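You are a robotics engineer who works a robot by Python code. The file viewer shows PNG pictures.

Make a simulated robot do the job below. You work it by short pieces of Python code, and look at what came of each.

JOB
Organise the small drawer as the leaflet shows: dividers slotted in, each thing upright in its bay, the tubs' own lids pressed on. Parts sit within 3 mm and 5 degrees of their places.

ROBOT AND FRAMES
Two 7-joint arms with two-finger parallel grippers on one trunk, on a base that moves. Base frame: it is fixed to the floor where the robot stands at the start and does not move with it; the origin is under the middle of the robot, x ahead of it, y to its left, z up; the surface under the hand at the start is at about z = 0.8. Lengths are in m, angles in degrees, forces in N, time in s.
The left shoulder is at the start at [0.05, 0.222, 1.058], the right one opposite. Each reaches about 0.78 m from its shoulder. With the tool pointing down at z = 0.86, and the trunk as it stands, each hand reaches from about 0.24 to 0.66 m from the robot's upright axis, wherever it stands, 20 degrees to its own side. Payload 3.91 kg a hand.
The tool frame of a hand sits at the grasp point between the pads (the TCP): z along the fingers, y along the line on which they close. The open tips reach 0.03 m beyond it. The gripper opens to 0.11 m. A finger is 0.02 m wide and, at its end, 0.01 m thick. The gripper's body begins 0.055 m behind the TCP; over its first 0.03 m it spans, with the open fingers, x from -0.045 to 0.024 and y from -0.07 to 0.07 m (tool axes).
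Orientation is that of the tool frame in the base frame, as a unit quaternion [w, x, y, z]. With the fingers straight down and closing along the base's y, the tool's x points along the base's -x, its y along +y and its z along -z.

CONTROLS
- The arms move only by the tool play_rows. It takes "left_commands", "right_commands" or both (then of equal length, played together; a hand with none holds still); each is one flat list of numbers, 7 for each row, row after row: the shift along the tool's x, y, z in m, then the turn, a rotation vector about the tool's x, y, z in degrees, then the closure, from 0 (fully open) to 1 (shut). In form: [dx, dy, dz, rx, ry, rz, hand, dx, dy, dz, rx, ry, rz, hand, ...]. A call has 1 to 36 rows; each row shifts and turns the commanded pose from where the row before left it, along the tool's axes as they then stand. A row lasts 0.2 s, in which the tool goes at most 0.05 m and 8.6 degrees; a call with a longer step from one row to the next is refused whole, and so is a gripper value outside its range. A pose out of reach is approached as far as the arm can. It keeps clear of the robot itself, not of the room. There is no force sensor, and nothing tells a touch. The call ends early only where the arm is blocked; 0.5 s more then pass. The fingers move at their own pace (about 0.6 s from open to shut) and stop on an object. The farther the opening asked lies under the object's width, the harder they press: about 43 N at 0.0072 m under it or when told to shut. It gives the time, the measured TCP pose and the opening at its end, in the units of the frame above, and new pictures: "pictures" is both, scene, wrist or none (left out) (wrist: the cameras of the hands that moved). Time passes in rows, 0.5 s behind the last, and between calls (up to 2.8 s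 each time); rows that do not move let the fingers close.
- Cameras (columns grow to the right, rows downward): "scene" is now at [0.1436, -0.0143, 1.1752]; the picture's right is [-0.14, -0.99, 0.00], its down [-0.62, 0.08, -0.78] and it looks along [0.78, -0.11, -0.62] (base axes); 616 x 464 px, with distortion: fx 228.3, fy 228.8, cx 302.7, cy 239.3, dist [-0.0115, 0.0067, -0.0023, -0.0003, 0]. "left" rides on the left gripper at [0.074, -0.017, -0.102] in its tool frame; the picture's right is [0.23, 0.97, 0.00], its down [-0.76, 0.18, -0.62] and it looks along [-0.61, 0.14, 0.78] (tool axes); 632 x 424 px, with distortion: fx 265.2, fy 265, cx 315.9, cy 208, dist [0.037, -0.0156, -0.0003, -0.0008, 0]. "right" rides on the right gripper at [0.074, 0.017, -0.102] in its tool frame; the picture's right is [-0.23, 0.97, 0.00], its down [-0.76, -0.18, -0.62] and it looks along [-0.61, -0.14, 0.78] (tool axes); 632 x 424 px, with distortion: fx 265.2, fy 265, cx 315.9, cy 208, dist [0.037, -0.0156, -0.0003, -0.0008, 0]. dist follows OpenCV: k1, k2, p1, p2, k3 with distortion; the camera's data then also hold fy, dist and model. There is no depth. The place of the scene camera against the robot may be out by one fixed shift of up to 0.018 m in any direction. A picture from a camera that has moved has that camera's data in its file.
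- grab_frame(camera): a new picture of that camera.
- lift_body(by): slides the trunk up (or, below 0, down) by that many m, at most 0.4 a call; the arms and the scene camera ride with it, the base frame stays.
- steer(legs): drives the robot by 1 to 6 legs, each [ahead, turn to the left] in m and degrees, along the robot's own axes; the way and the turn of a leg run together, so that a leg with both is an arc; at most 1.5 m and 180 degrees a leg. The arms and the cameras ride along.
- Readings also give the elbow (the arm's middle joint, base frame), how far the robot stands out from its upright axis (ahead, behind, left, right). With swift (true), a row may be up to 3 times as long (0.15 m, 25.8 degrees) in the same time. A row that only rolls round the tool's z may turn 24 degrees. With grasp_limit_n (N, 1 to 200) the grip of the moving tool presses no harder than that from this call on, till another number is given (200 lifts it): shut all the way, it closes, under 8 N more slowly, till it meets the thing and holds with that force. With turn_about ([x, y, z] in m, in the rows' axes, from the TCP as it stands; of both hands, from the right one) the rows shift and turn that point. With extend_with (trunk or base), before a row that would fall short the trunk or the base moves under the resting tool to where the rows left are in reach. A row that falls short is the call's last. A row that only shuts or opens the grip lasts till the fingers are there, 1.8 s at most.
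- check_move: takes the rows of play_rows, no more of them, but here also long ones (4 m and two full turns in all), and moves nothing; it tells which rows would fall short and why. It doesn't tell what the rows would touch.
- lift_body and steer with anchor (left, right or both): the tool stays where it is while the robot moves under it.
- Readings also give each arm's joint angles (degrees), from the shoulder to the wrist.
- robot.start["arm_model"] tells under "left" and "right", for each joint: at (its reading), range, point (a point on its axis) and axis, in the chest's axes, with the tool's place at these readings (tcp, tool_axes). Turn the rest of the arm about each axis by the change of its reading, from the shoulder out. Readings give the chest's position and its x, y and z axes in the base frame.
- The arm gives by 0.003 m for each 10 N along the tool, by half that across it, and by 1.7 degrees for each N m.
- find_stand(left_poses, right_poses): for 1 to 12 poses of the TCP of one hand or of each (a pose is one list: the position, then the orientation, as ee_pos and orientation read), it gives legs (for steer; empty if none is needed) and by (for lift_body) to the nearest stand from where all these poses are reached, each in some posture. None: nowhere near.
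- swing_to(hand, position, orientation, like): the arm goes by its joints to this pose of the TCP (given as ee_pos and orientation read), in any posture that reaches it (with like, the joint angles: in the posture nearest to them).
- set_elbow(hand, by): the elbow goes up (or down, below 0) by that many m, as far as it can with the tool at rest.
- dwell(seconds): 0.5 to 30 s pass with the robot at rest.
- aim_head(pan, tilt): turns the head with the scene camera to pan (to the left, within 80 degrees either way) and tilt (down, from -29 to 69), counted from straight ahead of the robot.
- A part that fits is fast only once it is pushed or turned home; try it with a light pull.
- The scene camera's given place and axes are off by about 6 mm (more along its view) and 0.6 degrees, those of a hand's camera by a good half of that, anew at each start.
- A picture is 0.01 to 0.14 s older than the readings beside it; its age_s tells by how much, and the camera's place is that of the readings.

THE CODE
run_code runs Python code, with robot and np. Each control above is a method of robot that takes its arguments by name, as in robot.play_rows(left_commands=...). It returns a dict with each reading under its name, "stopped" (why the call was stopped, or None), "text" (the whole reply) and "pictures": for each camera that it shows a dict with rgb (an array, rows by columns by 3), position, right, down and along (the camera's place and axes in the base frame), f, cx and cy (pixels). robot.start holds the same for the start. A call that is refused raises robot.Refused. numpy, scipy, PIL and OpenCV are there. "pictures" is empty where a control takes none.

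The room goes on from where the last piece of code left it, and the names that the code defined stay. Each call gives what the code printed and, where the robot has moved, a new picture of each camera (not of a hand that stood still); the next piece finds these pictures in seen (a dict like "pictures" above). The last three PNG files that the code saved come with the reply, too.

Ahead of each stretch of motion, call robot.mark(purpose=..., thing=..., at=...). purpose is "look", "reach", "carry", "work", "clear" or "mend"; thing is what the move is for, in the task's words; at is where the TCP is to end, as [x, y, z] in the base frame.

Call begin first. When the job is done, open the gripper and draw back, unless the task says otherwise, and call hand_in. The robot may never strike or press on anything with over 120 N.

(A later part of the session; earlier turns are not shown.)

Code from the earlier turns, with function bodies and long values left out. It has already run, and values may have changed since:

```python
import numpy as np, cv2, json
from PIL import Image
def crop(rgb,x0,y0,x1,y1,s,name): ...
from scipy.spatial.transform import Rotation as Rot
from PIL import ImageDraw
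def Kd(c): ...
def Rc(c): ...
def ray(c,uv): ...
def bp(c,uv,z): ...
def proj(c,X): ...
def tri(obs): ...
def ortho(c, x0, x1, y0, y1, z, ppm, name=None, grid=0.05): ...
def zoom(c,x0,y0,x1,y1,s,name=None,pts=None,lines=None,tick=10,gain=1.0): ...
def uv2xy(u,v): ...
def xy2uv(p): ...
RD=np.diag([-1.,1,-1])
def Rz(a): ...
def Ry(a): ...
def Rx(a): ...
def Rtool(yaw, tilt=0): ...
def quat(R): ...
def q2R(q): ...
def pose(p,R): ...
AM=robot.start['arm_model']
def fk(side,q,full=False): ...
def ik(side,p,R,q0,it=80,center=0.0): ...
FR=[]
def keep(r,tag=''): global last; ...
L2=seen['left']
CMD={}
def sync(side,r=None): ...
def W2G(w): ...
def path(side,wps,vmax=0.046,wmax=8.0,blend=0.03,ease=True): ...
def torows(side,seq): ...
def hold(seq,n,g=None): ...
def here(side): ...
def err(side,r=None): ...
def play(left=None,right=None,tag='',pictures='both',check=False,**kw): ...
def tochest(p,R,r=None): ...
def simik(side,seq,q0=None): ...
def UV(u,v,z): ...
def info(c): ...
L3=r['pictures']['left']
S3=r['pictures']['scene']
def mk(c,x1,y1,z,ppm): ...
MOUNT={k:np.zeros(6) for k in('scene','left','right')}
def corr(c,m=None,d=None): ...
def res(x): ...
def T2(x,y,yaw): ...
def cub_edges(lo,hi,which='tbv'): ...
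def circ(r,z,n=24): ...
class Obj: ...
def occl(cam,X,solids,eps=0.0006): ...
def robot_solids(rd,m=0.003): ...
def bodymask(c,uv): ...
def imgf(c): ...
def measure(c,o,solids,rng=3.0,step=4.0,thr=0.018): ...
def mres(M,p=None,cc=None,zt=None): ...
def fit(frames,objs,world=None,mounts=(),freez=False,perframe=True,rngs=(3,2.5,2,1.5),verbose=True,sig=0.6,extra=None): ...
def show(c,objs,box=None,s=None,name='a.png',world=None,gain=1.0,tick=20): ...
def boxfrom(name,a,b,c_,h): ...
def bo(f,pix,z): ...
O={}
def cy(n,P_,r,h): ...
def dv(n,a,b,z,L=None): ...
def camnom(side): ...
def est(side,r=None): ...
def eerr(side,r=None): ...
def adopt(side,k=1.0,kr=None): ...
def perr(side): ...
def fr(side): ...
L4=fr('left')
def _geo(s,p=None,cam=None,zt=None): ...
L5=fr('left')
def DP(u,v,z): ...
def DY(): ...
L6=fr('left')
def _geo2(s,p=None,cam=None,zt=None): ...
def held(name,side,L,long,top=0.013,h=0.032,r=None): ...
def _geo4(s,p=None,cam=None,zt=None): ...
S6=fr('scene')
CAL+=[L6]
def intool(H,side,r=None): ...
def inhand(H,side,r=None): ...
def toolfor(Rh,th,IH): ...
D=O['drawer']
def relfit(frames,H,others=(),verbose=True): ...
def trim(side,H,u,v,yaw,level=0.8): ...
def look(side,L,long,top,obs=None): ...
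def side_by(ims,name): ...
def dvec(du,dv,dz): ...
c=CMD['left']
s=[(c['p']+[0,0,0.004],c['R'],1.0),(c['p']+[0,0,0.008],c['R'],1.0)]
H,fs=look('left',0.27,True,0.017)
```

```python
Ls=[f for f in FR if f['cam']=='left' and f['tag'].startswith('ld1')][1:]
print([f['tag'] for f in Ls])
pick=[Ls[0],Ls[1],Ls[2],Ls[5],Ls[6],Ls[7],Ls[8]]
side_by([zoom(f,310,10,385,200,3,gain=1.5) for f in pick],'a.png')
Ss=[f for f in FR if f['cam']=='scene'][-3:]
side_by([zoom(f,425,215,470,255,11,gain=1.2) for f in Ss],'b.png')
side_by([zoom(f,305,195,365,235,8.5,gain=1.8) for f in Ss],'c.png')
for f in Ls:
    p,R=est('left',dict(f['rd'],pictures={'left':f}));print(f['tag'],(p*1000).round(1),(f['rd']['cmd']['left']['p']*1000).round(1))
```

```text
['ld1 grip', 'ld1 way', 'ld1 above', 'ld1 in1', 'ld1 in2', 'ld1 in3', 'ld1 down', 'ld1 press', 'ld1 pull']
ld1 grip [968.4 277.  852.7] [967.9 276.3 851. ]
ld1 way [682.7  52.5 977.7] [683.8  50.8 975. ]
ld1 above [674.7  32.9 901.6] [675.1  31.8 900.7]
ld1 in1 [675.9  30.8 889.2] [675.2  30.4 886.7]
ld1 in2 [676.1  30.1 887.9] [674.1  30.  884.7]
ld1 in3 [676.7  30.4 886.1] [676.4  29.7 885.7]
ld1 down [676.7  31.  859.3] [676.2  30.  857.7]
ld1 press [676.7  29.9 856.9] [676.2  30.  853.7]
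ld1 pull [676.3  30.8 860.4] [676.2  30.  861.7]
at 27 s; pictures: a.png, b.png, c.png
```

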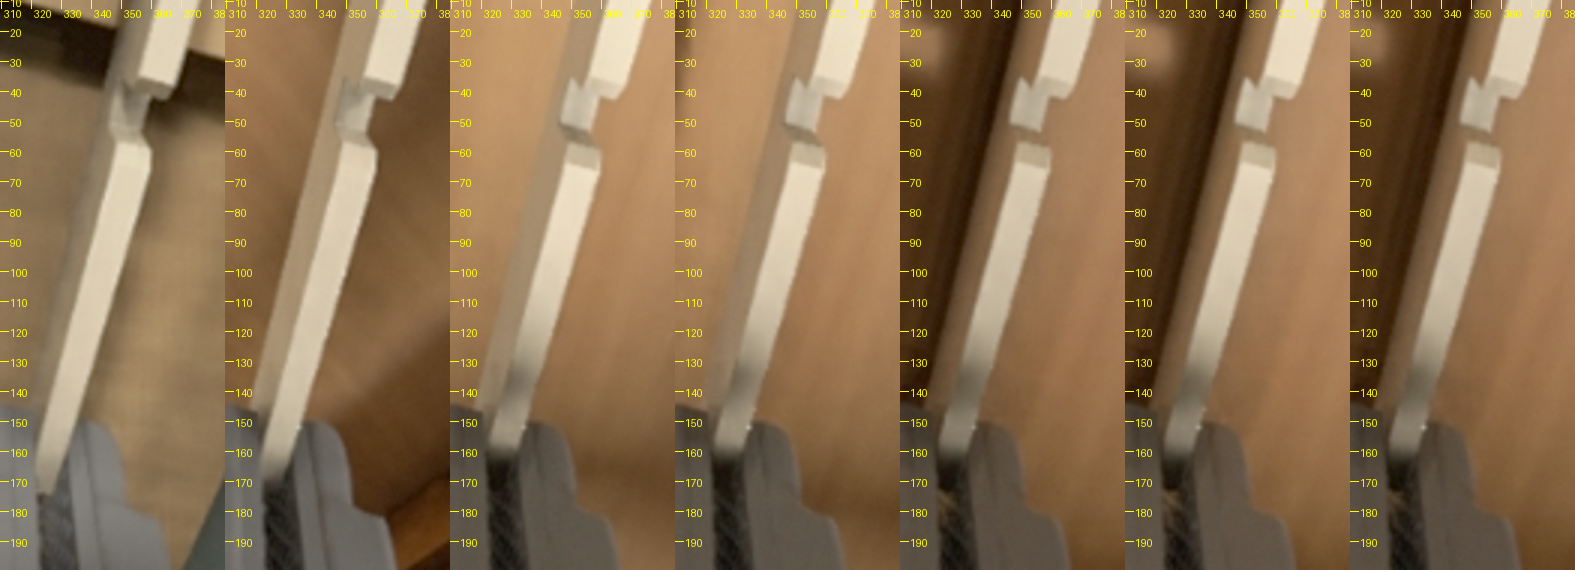

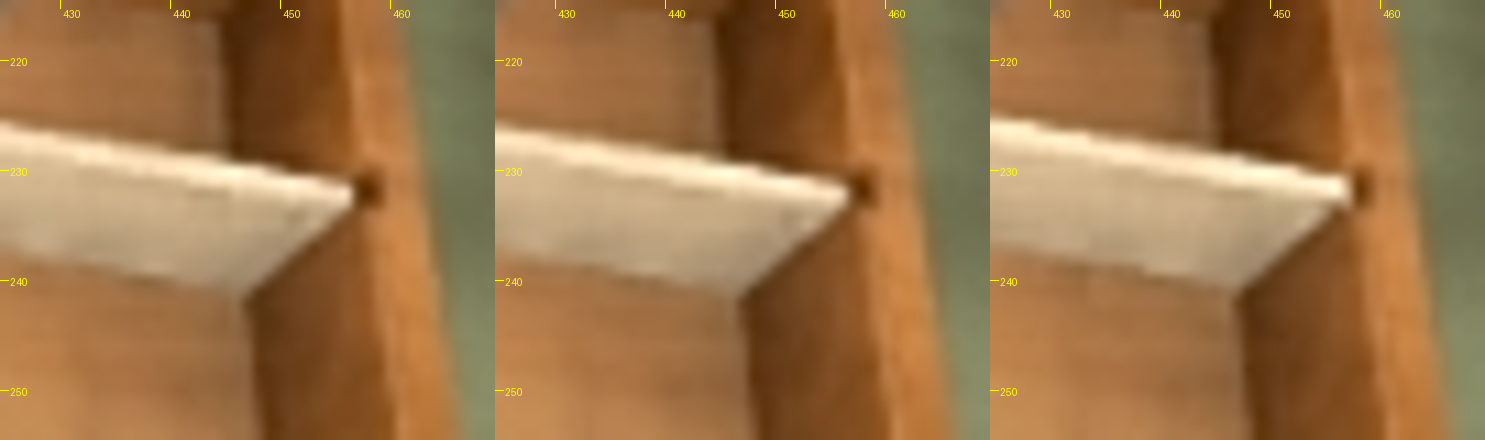

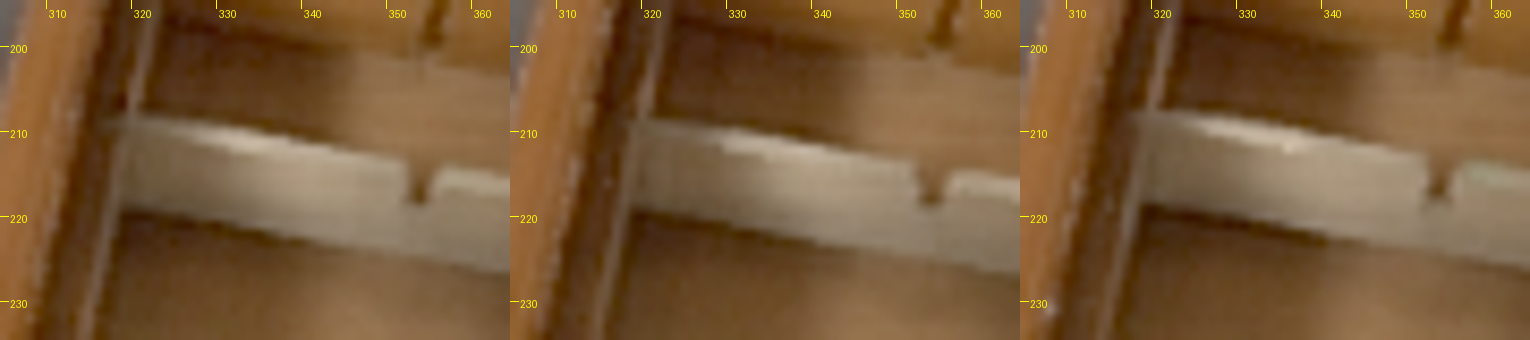

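```python
c=CMD['left']
p=c['p']+[0,0,-0.006]
s=[(p,c['R'],1.0),(p,c['R'],1.0),(p,c['R'],W2G(0.028))]
r=play(left=s,tag='ld1 release',pictures=None)
robot.mark(purpose="reach",thing="second long divider",at=[1.0046,0.3578,0.852])
s=path('left',[dict(p=p+[0,0,0.045],v=0.03),dict(p=DP(0.045,0.01,1.0),R=Rtool(62))])
r=play(left=s,tag='up1');perr('left')
def plane(c,o,ex,ez,w,h,ppm,gain=1.0,grid=0.01):
    cc=corr(c);W=int((w[1]-w[0])*ppm);Hh=int((h[1]-h[0])*ppm);a=w[0]+(np.arange(W)+.5)/ppm;b=h[1]-(np.arange(Hh)+.5)/ppm
    X=np.array(o)+a[None,:,None]*np.array(ex)+b[:,None,None]*np.array(ez);uv=proj(cc,X.reshape(-1,3)).astype(np.float32).reshape(Hh,W,2)
    im=cv2.remap(c['rgb'],uv[...,0],uv[...,1],cv2.INTER_CUBIC);im=(255*(im/255.)**(1/gain)).astype(np.uint8);I=Image.fromarray(im);Dr=ImageDraw.Draw(I,'RGBA')
    for x in np.arange(np.ceil(w[0]/grid)*grid,w[1],grid):
        q=(x-w[0])*ppm;Dr.line([(q,0),(q,Hh)],fill=(0,255,255,60));Dr.text((q+2,2),'%.0f'%(x*1000),fill=(255,255,0,255))
    for y in np.arange(np.ceil(h[0]/grid)*grid,h[1],grid):
        q=(h[1]-y)*ppm;Dr.line([(0,q),(W,q)],fill=(0,255,255,60));Dr.text((2,q),'%.0f'%(y*1000),fill=(255,255,0,255))
    return I
def stack(ims,name):
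    W=max(i.width for i in ims);Hh=sum(i.height for i in ims);I=Image.new('RGB',(W,Hh));y=0
    for i in ims:I.paste(i,(0,y));y+=i.height
    I.save(name)
Rr,t=O['sd3'].frame(O['sd3'].p)
ims=[plane(f,t-Rr[:,1]*0.0025,Rr[:,0],[0,0,1],(-0.11,0.11),(0.80,0.845),7000,1.6) for f in(L3,L4,L5)]
stack(ims,'a.png')
Rd,td=D.frame(D.p)
ims=[plane(f,td+Rd[:,1]*D.p['a'],Rd[:,0],[0,0,1],(-0.11,0.11),(0.805,0.855),7000,1.8) for f in(L6,fr('left'))]+[plane(f,td-Rd[:,1]*D.p['a'],Rd[:,0],[0,0,1],(-0.11,0.11),(0.805,0.855),7000,1.5) for f in(L2,)]
stack(ims,'b.png')
```

```text
ld1 release rows 3 t 27.5 stopped None {"left joints allow a turn about the tool's z of": [180.0, -180.0]} chest [0.3301, 0.2148, 1.1376]
   left [0.6759, 0.0315, 0.8557] err [-0.3  1.5  0. ] [-0.17  0.18  0.08] w 0.028 q [84.4, 10.9, -101.0, 94.2, -96.4, 78.5, 7.3]
up1 rows 5 t 28.9 stopped None {"left joints allow a turn about the tool's z of": [160.0, -200.0]} chest [0.3301, 0.2148, 1.1376]
   left [0.6806, 0.0411, 0.9987] err [-1.  -0.5 -1.3] [-0.08 -0.31  0.26] w 0.028 q [97.6, 14.2, -89.1, 98.3, -82.6, 91.6, -8.6]
  fused err left [-1.5 -1.2 -1. ] [-0.13 -0.26  0.21]
at 29 s; pictures: scene, left, a.png, b.png
```

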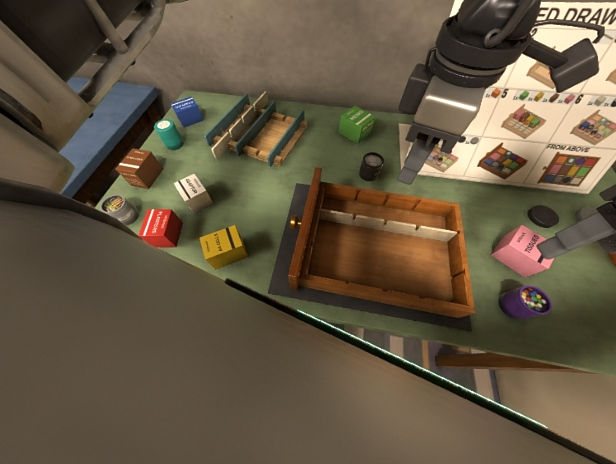

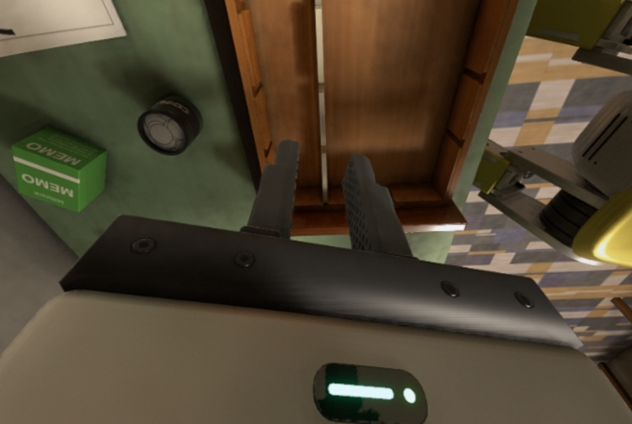

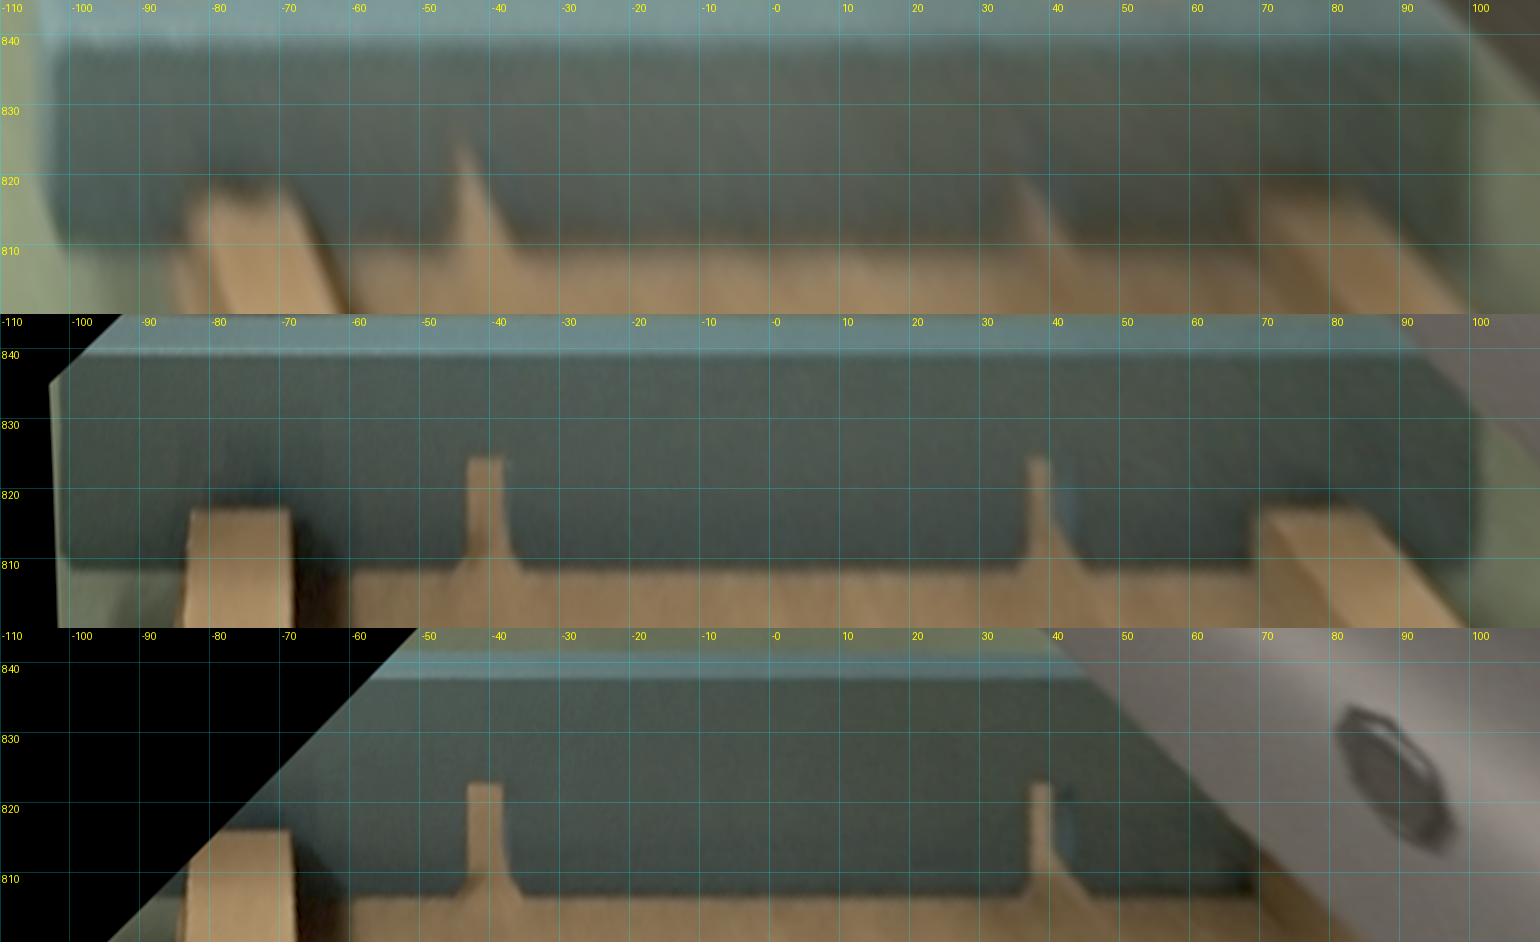

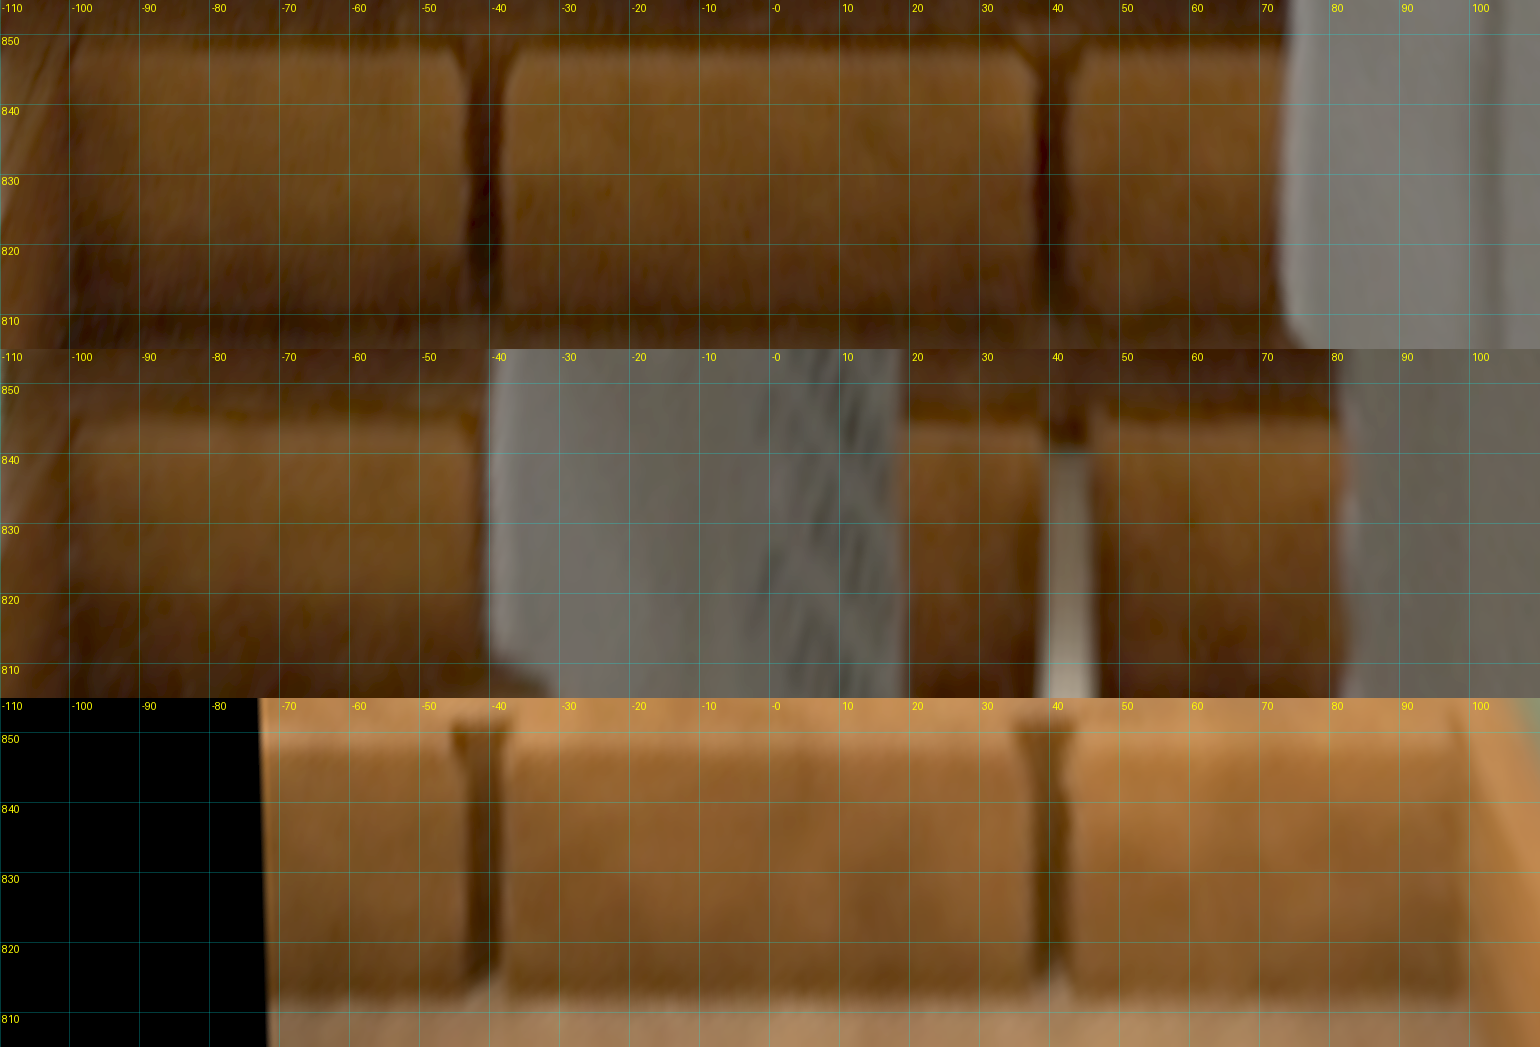

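```python
def placed(name,u,v,yaw,L,long):
    o=Obj(name,'div',u=u,v=v,yaw=yaw,L=L,t=0.005,h=0.031,zt=0.8428)
    def T(p):
        R,t=O['drawer'].frame(O['drawer'].p);return R@Rz(p['yaw']),t+R@np.array([p['u'],p['v'],0])
    o.T=T;o.fixed={'L','h','t'};o.which='t'
    if long:o.p.update(pit=0.061,mo=0.0095);o.fixed|={'pit','mo'}
    return o
O['p1']=placed('p1',0.0415,0,90,0.27,True);PLACED=[O['p1']]
L7=fr('left');S7=fr('scene');S7['mask']=S3['mask']
Lup=[f for f in FR if f['cam']=='left' and f['tag'] in('ld1 above','ld1 down')]
W1=[o for o in O.values() if o.name!='ld1']
for f in Lup:
    f['d']=np.zeros(6);Hh_=held('occ','left',0.27,True,top=0.0135,r=dict(f['rd'],pictures={'left':f}));f['world']=[o for o in W1 if o.name!='p1']+[Hh_]
L7['world']=W1;S7['world']=W1
# did the drawer move? fit it in the scene pictures alone
import copy
for f in(S3,S6,S7):
    D2=Obj('d2','drawer',**D.p);D2.fixed=set(D.p)-{'x','y','yaw'};g=dict(f);g['d']=S3['d'].copy();g['world']=[D2]+([O['p1']] if f is S7 else []);fit([g],[D2],perframe=False,rngs=(2,1.5))
CAL2=CAL+Lup+[L7,S7]
Ms=fit(CAL2,list(O.values()),mounts=('scene','left','right'),freez=True,rngs=(3,2,1.5))
for c in CAL2:print(c['cam'],c.get('tag'),(c['d'][:3]*1000).round(1),np.degrees(c['d'][3:]).round(2))
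show(L7,[D,O['p1'],O['green'],O['ktub']],(0,0,560,260),2.7,'a.png',gain=1.4)
```

```text
d2 x=635.3(0.2) y=41.2(0.2) yaw=-12.02(0.09) n 390 med 0.21
d2 x=635.4(0.2) y=41.3(0.2) yaw=-12.01(0.09) n 373 med 0.21
d2 x=635.4(0.2) y=41.3(0.2) yaw=-12.04(0.09) n 392 med 0.21
scene [ 1.7 10.  -4.6] [0.46 0.04 0.27] sd [0.8 0.9 1.2]
left [-4.3  1.7 -2.4] [-0.13 -0.01  0.33] sd [0.5 0.9 1. ]
right [ 1.7  1.  -1. ] [ 0.16  0.14 -0.16] sd [0.7 1.1 1.2]
zt 0.8025 0.0012
white x=759.8(0.8) y=434.5(0.7) yaw=-143.38(0.53) lx=59.8(0.7) ly=47.8(0.4) h=44.9(0.8) n 169 med 0.13
brown x=830.3(0.7) y=573.1(0.8) yaw=-13.18(0.38) lx=67.7(0.4) ly=47.5(0.5) h=52.9(0.4) n 284 med 0.15
red x=668.7(0.6) y=477.1(0.7) yaw=1.61(0.53) lx=59.2(0.5) ly=47.0(0.4) h=49.2(0.5) n 223 med 0.11
pink x=616.8(0.5) y=-225.9(0.5) yaw=-45.99(0.24) lx=60.2(0.3) ly=67.7(0.2) h=45.8(0.3) n 466 med 0.15
yellow x=626.0(0.5) y=344.3(0.6) yaw=113.73(0.33) lx=66.9(0.4) ly=47.6(0.3) h=50.5(0.3) n 287 med 0.15
orange x=611.1(0.7) y=-442.6(0.9) yaw=-99.37(0.64) lx=59.4(0.7) ly=47.8(0.5) h=43.2(0.6) n 155 med 0.18
green x=990.5(0.9) y=51.4(0.6) yaw=-44.37(0.76) lx=57.0(1.1) ly=68.3(0.9) h=48.7(0.6) n 203 med 0.27
blue x=1052.1(0.9) y=518.7(0.8) yaw=-56.95(0.60) lx=59.6(0.6) ly=47.8(0.9) h=43.9(0.6) n 163 med 0.14
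mat x=643.4(0.4) y=59.3(0.4) yaw=-10.74(0.08) lx=270.1(0.4) ly=359.7(0.4) n 586 med 0.16
teal x=946.7(0.8) y=537.4(0.7) r=23.0(0.2) h=55.5(0.5) n 224 med 0.28
plid x=489.2(0.7) y=-426.7(0.8) r=26.6(0.2) h=9.4(0.6) n 129 med 0.19
klid x=708.7(0.6) y=-326.5(0.7) r=26.8(0.2) h=8.5(0.4) n 254 med 0.2
glid x=700.5(0.9) y=-426.7(1.2) r=26.7(0.4) h=9.5(1.0) n 108 med 0.22
ptub x=519.3(0.5) y=-179.1(0.5) r=23.1(0.2) h=47.4(0.4) rt=20.1(0.1) n 308 med 0.26
ktub x=837.5(0.4) y=34.6(0.4) r=22.7(0.2) h=47.8(0.3) rt=21.7(0.2) n 355 med 0.24
gtub x=715.3(0.7) y=578.0(0.8) r=22.5(0.3) h=45.6(0.5) rt=21.6(0.2) n 194 med 0.29
drawer x=636.2(0.4) y=41.2(0.4) yaw=-12.05(0.07) b=99.4(0.1) a=132.1(0.2) w=10.5(0.1) zr=847.7(1.2) zf=811.8(1.2) fw=119.2(0.2) f0=10.6(0.2) f1=24.1(0.3) fz=876.8(1.2) pl=40.6(0.2) ps=61.2(0.3) sw=5.7(0.2) ou=-0.1(0.2) ov=0.0(0.2) n 2884 med 0.21
ld1 x=968.5(0.6) y=276.6(0.5) yaw=-24.61(0.10) L=269.9(0.8) t=5.0(0.1) zt=840.5(1.3) pit=60.5(0.5) mo=9.4(0.8) n 307 med 0.14
ld2 x=1005.7(0.7) y=357.9(0.6) yaw=-24.67(0.12) L=269.6(0.9) t=5.0(0.1) zt=839.9(1.3) pit=61.4(0.6) mo=7.5(0.5) n 320 med 0.15
sd1 x=950.0(0.8) y=236.0(0.5) yaw=-24.62(0.14) L=205.0(0.8) t=5.0(0.2) zt=838.6(1.3) n 281 med 0.2
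sd2 x=987.7(0.9) y=317.3(0.6) yaw=-24.57(0.14) L=204.9(0.9) t=4.9(0.2) zt=838.9(1.4) n 233 med 0.15
sd3 x=1024.8(1.0) y=398.8(0.7) yaw=-24.57(0.15) L=204.9(0.9) t=4.8(0.2) zt=839.2(1.4) n 218 med 0.15
p1 u=40.7(0.4) v=-0.5(0.9) yaw=89.97(0.13) zt=843.0(1.3) n 147 med 0.14
scene None [-0.1  0.2 -0.1] [-0.04 -0.    0.02]
scene None [ 0.2  0.3 -0.2] [0.02 0.   0.02]
scene None [-0.1 -0.3  0.2] [-0.    0.01 -0.02]
right None [ 0.2  1.  -0.1] [-0.05  0.01  0.02]
right None [ 0.  -0.7 -0.2] [ 0.05  0.01 -0.06]
right None [-0.1 -0.3  0.3] [-0.   -0.01  0.03]
left None [ 0.1 -0.2  0. ] [0.01 0.01 0.03]
left None [-0.   0.2 -0.2] [ 0.01 -0.08 -0.02]
left None [ 0.  -0.2 -0.1] [0.01 0.03 0.02]
left ld1 hover [-0.2  0.1  0.2] [-0.   -0.   -0.01]
left ld1 way [-0.5 -0.1 -0.6] [ 0.    0.03 -0.04]
left ld1 above [ 0.1 -0.2  0.3] [ 0.    0.   -0.01]
left ld1 down [-0.5 -0.3 -0.2] [ 0.01 -0.01  0.  ]
left up1 [0.9 0.6 0.5] [-0.05  0.03  0.03]
scene up1 [-0.  -0.1  0.1] [ 0.02 -0.   -0.03]
at 29 s; pictures: a.png
```

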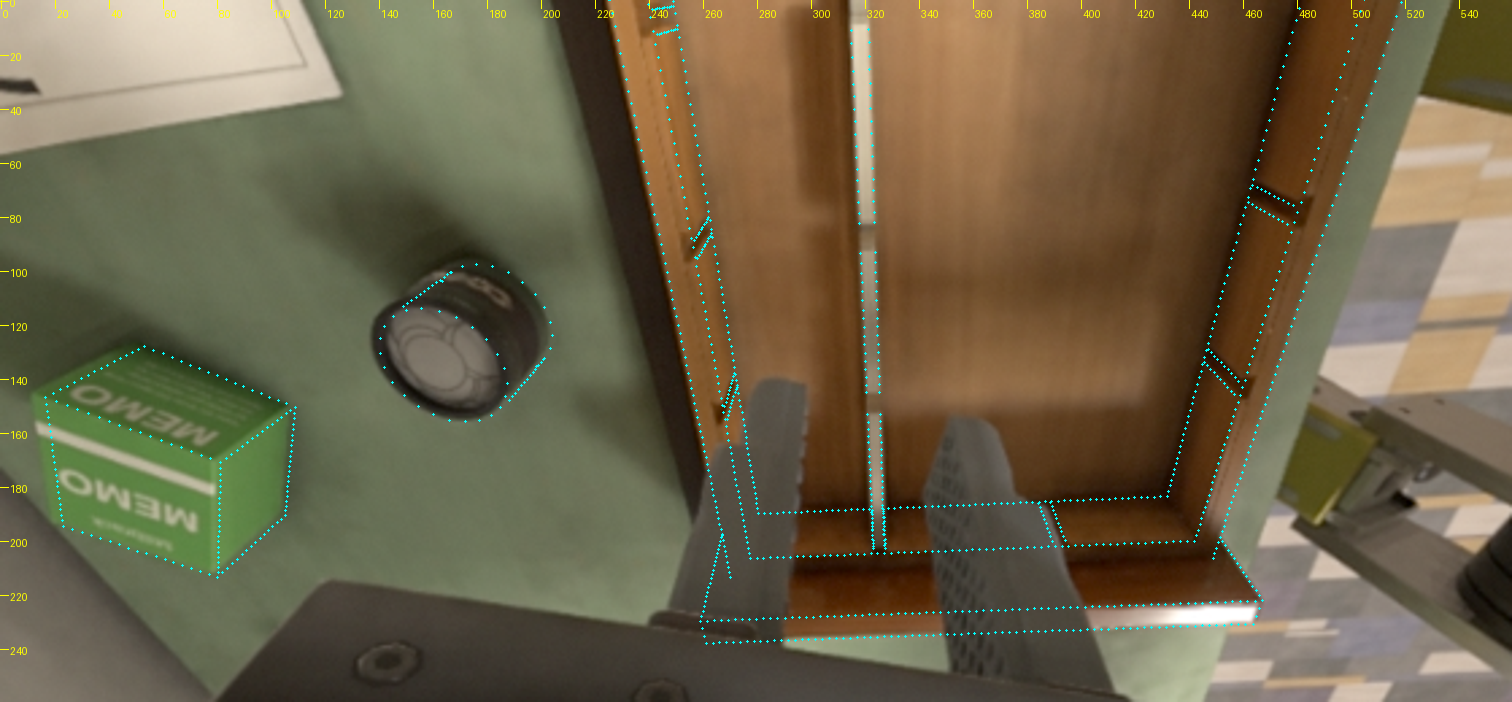

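```python
def locate(side,objs,world=None,c=None,rngs=(3,2,1.5),ds=1.5):
    """tool pose from the hand picture against fixed things"""
    c=c or fr(side);c['world']=world or objs;c['ds']=ds;sv=[set(o.fixed) for o in objs]
    for o in objs:o.fixed=set(o.p)
    Ms=fit([c],objs,rngs=rngs,verbose=False)
    for o,f in zip(objs,sv):o.fixed=f
    ps,Rs=camnom(side);m=MOUNT[side];Rm=Rs@Rot.from_rotvec(m[3:]).as_matrix();pm=ps+Rs@m[:3]
    cc=corr(c);R=Rc(cc)@Rm.T;p=cc['position']-R@pm
    rr=np.concatenate([M['r'] for M in Ms]);print('  locate n',len(rr),'med',np.median(abs(rr)).round(2),'d',(c['d'][:3]*1000).round(1),np.degrees(c['d'][3:]).round(2))
    return p,R
def indrawer(p,R,lab='tool'):
    Rd,td=D.frame(D.p);q=Rd.T@(p-td);e=Rot.from_matrix(Rd.T@R@RD.T).as_euler('ZYX',degrees=True);print('  ',lab,'in drawer: u,v,z',(q*1000).round(1),'yaw,pitch,roll',e.round(2));return q,e
adopt('left',0.5,0.5)
d=O['ld2'].p
s=path('left',[dict(p=[0.96,0.315,0.95],R=Rtool(-18)),dict(p=[d['x'],d['y'],0.89],R=Rtool(d['yaw']))])
play(left=s,check=True)
r=play(left=s,tag='ld2 hover');perr('left')
DV=[O[n] for n in('ld2','sd1','sd2','sd3')]
p,R=locate('left',DV);print((p*1000).round(1))
show(fr('left'),DV,(150,0,500,260),3,'a.png')
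```

```text
13 rows: left hand would fall short: row 13 (row 13: joint 7 at its end (1 is at the shoulder); short by 0.006 m and 0.0 degrees; another posture of the arm reaches the last pose; with extend_with the robot looks for a place from which the rows are in reach)
ld2 hover rows 13 t 32.0 stopped None {'left hand out of reach, approached as far as the arm can': 'row 13 (row 13: joint 7 at its end (1 is at the shoulder); short by 0.003 m and 0.0 degrees)', "left joints allow a turn about the tool's z of": [0.0, -340.0]} chest [0.3304, 0.214, 1.139]
   left [1.0031, 0.3572, 0.8899] err [-2.6 -0.7 -0.1] [ 0.31 -0.19  0.43] w 0.028 q [84.8, 47.5, -93.2, 54.4, -89.1, 82.3, -172.5]
  fused err left [-2.  -0.4  0.6] [ 0.3  -0.18  0.4 ]
  locate n 219 med 0.27 d [ 0.2 -1.3  1. ] [0.04 0.09 0.08]
[1003.8  358.1  889.7]
at 32 s; pictures: scene, left, a.png
```

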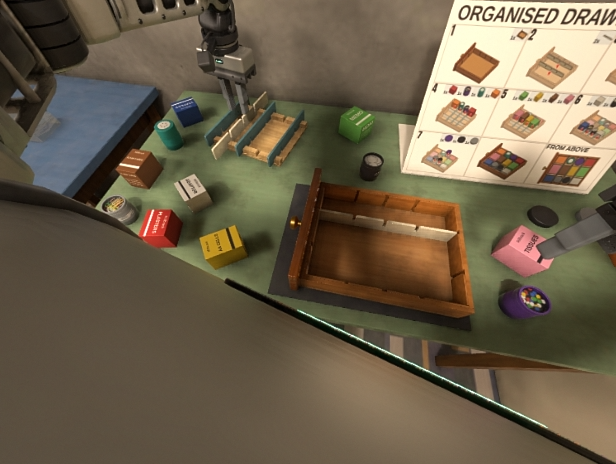

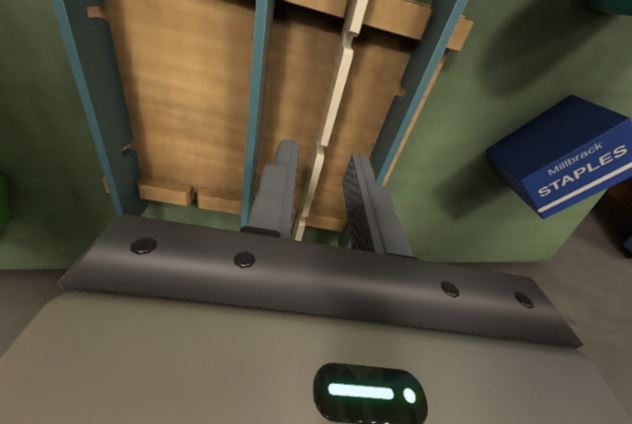

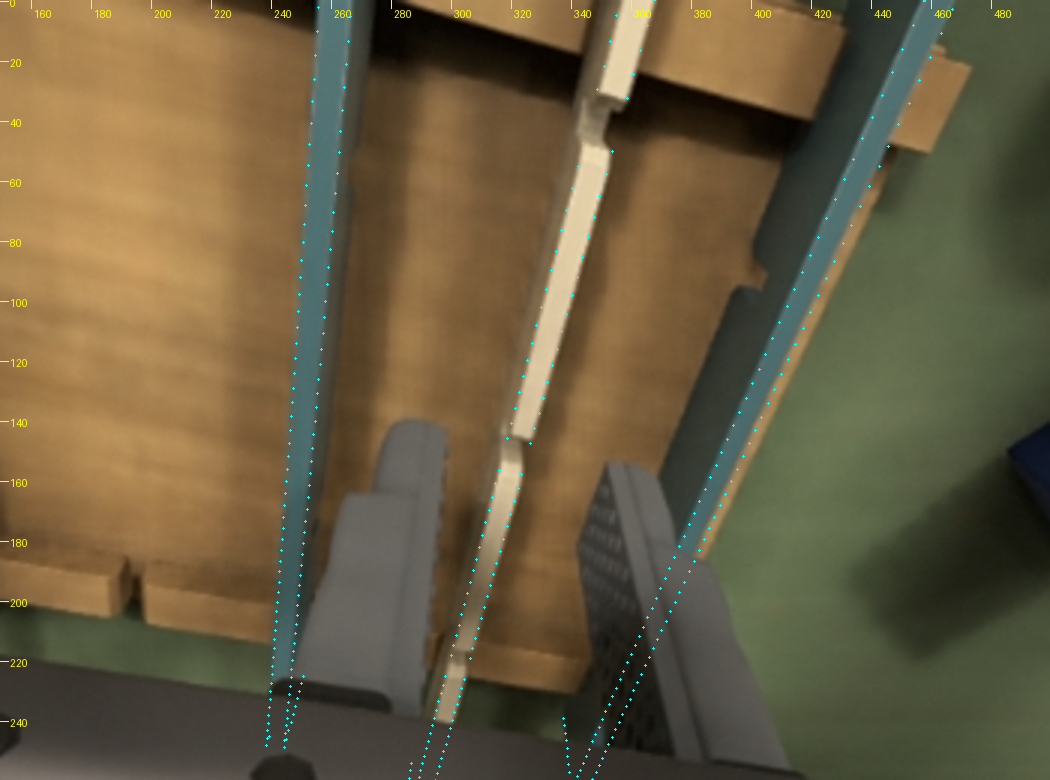

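```python
_play=play
def play(left=None,right=None,check=False,force=False,**kw):
    if check: return _play(left,right,check=True)
    if not force:
        seqs={s:q for s,q in(('left',left),('right',right)) if q};n=max(len(q) for q in seqs.values())
        o=robot.check_move(**{s+'_commands':torows(s,hold(q,n-len(q))) for s,q in seqs.items()})
        if 'every row is in reach' not in o['text']: raise RuntimeError(o['text'])
    return _play(left,right,**kw)
adopt('left',1,1)
d=O['ld2'].p;ax=Rz(d['yaw'])[:,0]
for off in(0,-0.003,-0.006,-0.01):
    s=path('left',[dict(p=np.array([d['x'],d['y'],0.850])+ax*off,R=Rtool(d['yaw']),v=0.022)])
    o=play(left=s,check=True)
    if 'every row' in o['text']:break
print(off)
s=hold(s,1);s=s+[(s[-1][0],s[-1][1],1.0)]
r=play(left=s,tag='ld2 grip');perr('left')
p,R=locate('left',DV[1:],DV);print((p*1000).round(1))
Rh,th=O['ld2'].frame(O['ld2'].p);th[2]=0.840;print('in tool',(R.T@(th-p)*1000).round(1),np.degrees(Rot.from_matrix(R.T@Rh@RD).as_rotvec()).round(2))
side_by([zoom(f,310,10,385,200,5,gain=1.2) for f in(L5,fr('left'))],'a.png')
```

```text
3 rows: left hand would fall short: row 2 (row 2: joint 7 at its end (1 is at the shoulder); short by 0.02 m and 1.0 degrees; another posture of the arm reaches the last pose; with extend_with the robot looks for a place from which the rows are in reach)
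3 rows: left hand would fall short: row 2 (row 2: joint 7 at its end (1 is at the shoulder); short by 0.019 m and 1.0 degrees; another posture of the arm reaches the last pose; with extend_with the robot looks for a place from which the rows are in reach)
3 rows: left hand would fall short: row 2 (row 2: joint 7 at its end (1 is at the shoulder); short by 0.013 m and 0.0 degrees; another posture of the arm reaches the last pose; with extend_with the robot looks for a place from which the rows are in reach)
3 rows: every row is in reach
-0.01
ld2 grip rows 5 t 32.8 stopped None {'left hand out of reach, approached as far as the arm can': 'row 2 (row 2: joint 7 at its end (1 is at the shoulder); short by 0.004 m and 0.0 degrees)', "left joints allow a turn about the tool's z of": [0.0, -340.0]} chest [0.3305, 0.2142, 1.1391]
   left [0.9992, 0.3599, 0.8653] err [ 2.6 -2.1 15.3] [ 0.31 -0.19  0.43] w 0.028 q [82.0, 47.9, -93.3, 54.9, -89.3, 79.4, -172.3]
  fused err left [ 2.8 -1.5 14.5] [ 0.29 -0.09  0.37]
  locate n 107 med 0.21 d [-0.   0.5 -0.6] [0.01 0.07 0.04]
[999.5 361.1 864.2]
in tool [-7.  -0.5 24.2] [ 0.31 -0.13  0.32]
at 33 s; pictures: scene, left, a.png
```

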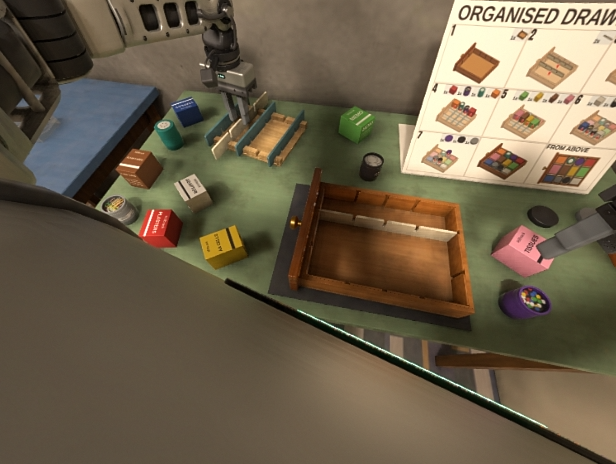

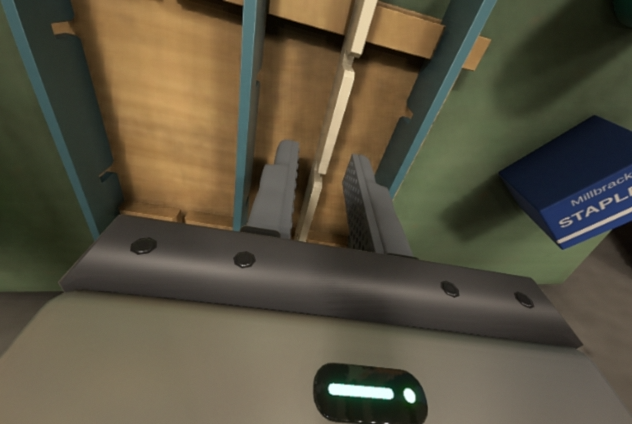

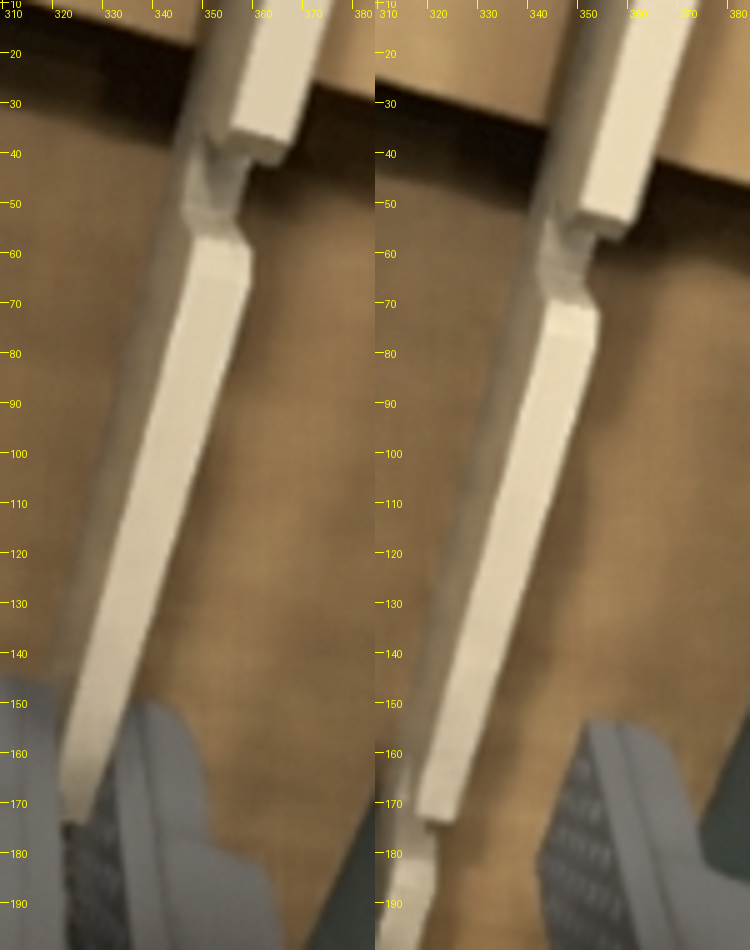

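```python
def swivel(side,p,R,q0=None,steps=np.arange(-6,7)):
    pc,Rc_=tochest(p,R);q0=np.array(q0 if q0 is not None else last[side+'_joint angles'],float)
    rg=AM[side]['range'];sv=rg[6];rg[6]=[-400,400]
    q0,e=ik(side,pc,Rc_,q0);out=[]
    for sg in(-1,1):
        q=q0.copy();nprev=None
        for k in range(8):
            P_,RR,pts,axs=fk(side,q,True);out.append((round(pts[3][2]+last['chest position'][2],3),q.round(0).tolist(),round(e,4)))
            J=np.vstack([np.cross(axs,P_-pts).T,axs.T]);n=np.linalg.svd(J)[2][-1];n*=np.sign(n[2])*sg
            q,e=ik(side,pc,Rc_,q+n*12)
    rg[6]=sv
    for o in sorted(out)[::2]:print('   ',o)
print(last['left_elbow'])
for n in('ld2','sd3'):
  for tilt in(0,10):
    d=O[n].p;print(n,tilt);swivel('left',[d['x'],d['y'],0.851],Rtool(d['yaw'],tilt))
```

```text
[0.7503, 0.4927, 1.1062]
ld2 0
    (np.float64(1.016), [56.0, 36.0, -32.0, 51.0, -134.0, 98.0, -182.0], np.float64(0.0))
    (np.float64(1.039), [62.0, 41.0, -49.0, 51.0, -120.0, 92.0, -178.0], np.float64(0.0))
    (np.float64(1.063), [68.0, 44.0, -66.0, 51.0, -107.0, 87.0, -176.0], np.float64(0.0))
    (np.float64(1.088), [76.0, 46.0, -84.0, 51.0, -95.0, 81.0, -175.0], np.float64(0.0))
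    (np.float64(1.101), [80.0, 46.0, -93.0, 51.0, -89.0, 78.0, -174.0], np.float64(0.0))
    (np.float64(1.125), [88.0, 44.0, -111.0, 51.0, -76.0, 72.0, -175.0], np.float64(0.0))
    (np.float64(1.148), [95.0, 41.0, -129.0, 51.0, -63.0, 66.0, -178.0], np.float64(0.0))
    (np.float64(1.168), [101.0, 37.0, -145.0, 51.0, -48.0, 61.0, -181.0], np.float64(0.0))
ld2 10
    (np.float64(1.002), [49.0, 42.0, -31.0, 65.0, -130.0, 90.0, -177.0], np.float64(0.0))
    (np.float64(1.031), [55.0, 48.0, -48.0, 65.0, -118.0, 83.0, -172.0], np.float64(0.0))
    (np.float64(1.06), [64.0, 52.0, -65.0, 65.0, -107.0, 77.0, -170.0], np.float64(0.0))
    (np.float64(1.089), [74.0, 53.0, -84.0, 65.0, -98.0, 70.0, -168.0], np.float64(0.0))
    (np.float64(1.103), [79.0, 54.0, -93.0, 65.0, -93.0, 67.0, -168.0], np.float64(0.0001))
    (np.float64(1.13), [90.0, 52.0, -111.0, 65.0, -83.0, 61.0, -168.0], np.float64(0.0))
    (np.float64(1.157), [98.0, 49.0, -128.0, 65.0, -71.0, 54.0, -170.0], np.float64(0.0))
    (np.float64(1.182), [105.0, 44.0, -145.0, 65.0, -58.0, 48.0, -174.0], np.float64(0.0))
sd3 0
    (np.float64(1.032), [60.0, 36.0, -30.0, 40.0, -136.0, 95.0, -191.0], np.float64(0.0))
    (np.float64(1.049), [64.0, 41.0, -48.0, 40.0, -121.0, 90.0, -187.0], np.float64(0.0))
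    (np.float64(1.069), [70.0, 43.0, -65.0, 40.0, -107.0, 86.0, -185.0], np.float64(0.0))
    (np.float64(1.089), [76.0, 45.0, -83.0, 40.0, -94.0, 81.0, -184.0], np.float64(0.0))
    (np.float64(1.098), [80.0, 45.0, -92.0, 40.0, -87.0, 78.0, -184.0], np.float64(0.0))
    (np.float64(1.118), [86.0, 44.0, -110.0, 40.0, -74.0, 73.0, -185.0], np.float64(0.0))
    (np.float64(1.136), [92.0, 41.0, -128.0, 40.0, -59.0, 69.0, -187.0], np.float64(0.0))
    (np.float64(1.151), [97.0, 38.0, -145.0, 40.0, -44.0, 65.0, -191.0], np.float64(0.0))
sd3 10
    (np.float64(1.011), [51.0, 43.0, -29.0, 56.0, -130.0, 88.0, -185.0], np.float64(0.0))
    (np.float64(1.037), [57.0, 49.0, -46.0, 56.0, -117.0, 82.0, -181.0], np.float64(0.0))
    (np.float64(1.063), [65.0, 52.0, -64.0, 56.0, -106.0, 76.0, -178.0], np.float64(0.0))
    (np.float64(1.089), [74.0, 54.0, -82.0, 56.0, -95.0, 70.0, -177.0], np.float64(0.0))
    (np.float64(1.101), [79.0, 54.0, -92.0, 56.0, -90.0, 67.0, -177.0], np.float64(0.0))
    (np.float64(1.125), [88.0, 53.0, -110.0, 56.0, -79.0, 62.0, -178.0], np.float64(0.0))
    (np.float64(1.149), [96.0, 50.0, -128.0, 56.0, -67.0, 56.0, -180.0], np.float64(0.0))
    (np.float64(1.17), [103.0, 46.0, -144.0, 56.0, -53.0, 50.0, -184.0], np.float64(0.0))
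at 33 s; pictures: none, as the robot has not moved
```

```python
adopt('left',1,1)
d=O['ld2'].p
s=path('left',[dict(p=np.array([d['x'],d['y'],0.860])-ax*0.003,R=Rtool(d['yaw'],9)),dict(p=np.array([d['x'],d['y'],0.850]),v=0.012)],ease=False)
s=hold(s,1);s=s+[(s[-1][0],s[-1][1],1.0)]
r=play(left=s,tag='ld2 grip');perr('left')
p,R=locate('left',DV[1:],DV);print((p*1000).round(1))
Rh,th=O['ld2'].frame(O['ld2'].p);th[2]=0.840;print('in tool',(R.T@(th-p)*1000).round(1),np.degrees(Rot.from_matrix(R.T@Rh@RD).as_rotvec()).round(2))
IH=(R.T@Rh,R.T@(th-p))
show(fr('left'),DV,(200,0,560,260),4,'a.png')
```

```text
ld2 grip rows 5 t 33.9 stopped None {"left joints allow a turn about the tool's z of": [0.0, -340.0]} chest [0.3273, 0.2131, 1.1394]
   left [1.0056, 0.3581, 0.8624] err [-0.1  0.2 12.4] [-0.36 -0.43  0.1 ] w 0.0036 q [80.3, 53.5, -92.1, 63.8, -92.4, 69.4, -168.8]
  fused err left [-1.   1.  13.1] [-0.36 -0.38  0.04]
  locate n 124 med 0.21 d [-0.  -0.2  0.2] [0.   0.12 0.09]
[1003.7  359.8  863.3]
in tool [ 1.3 -0.9 23.4] [-0.04  9.41  0.02]
at 34 s; pictures: scene, left, a.png
```

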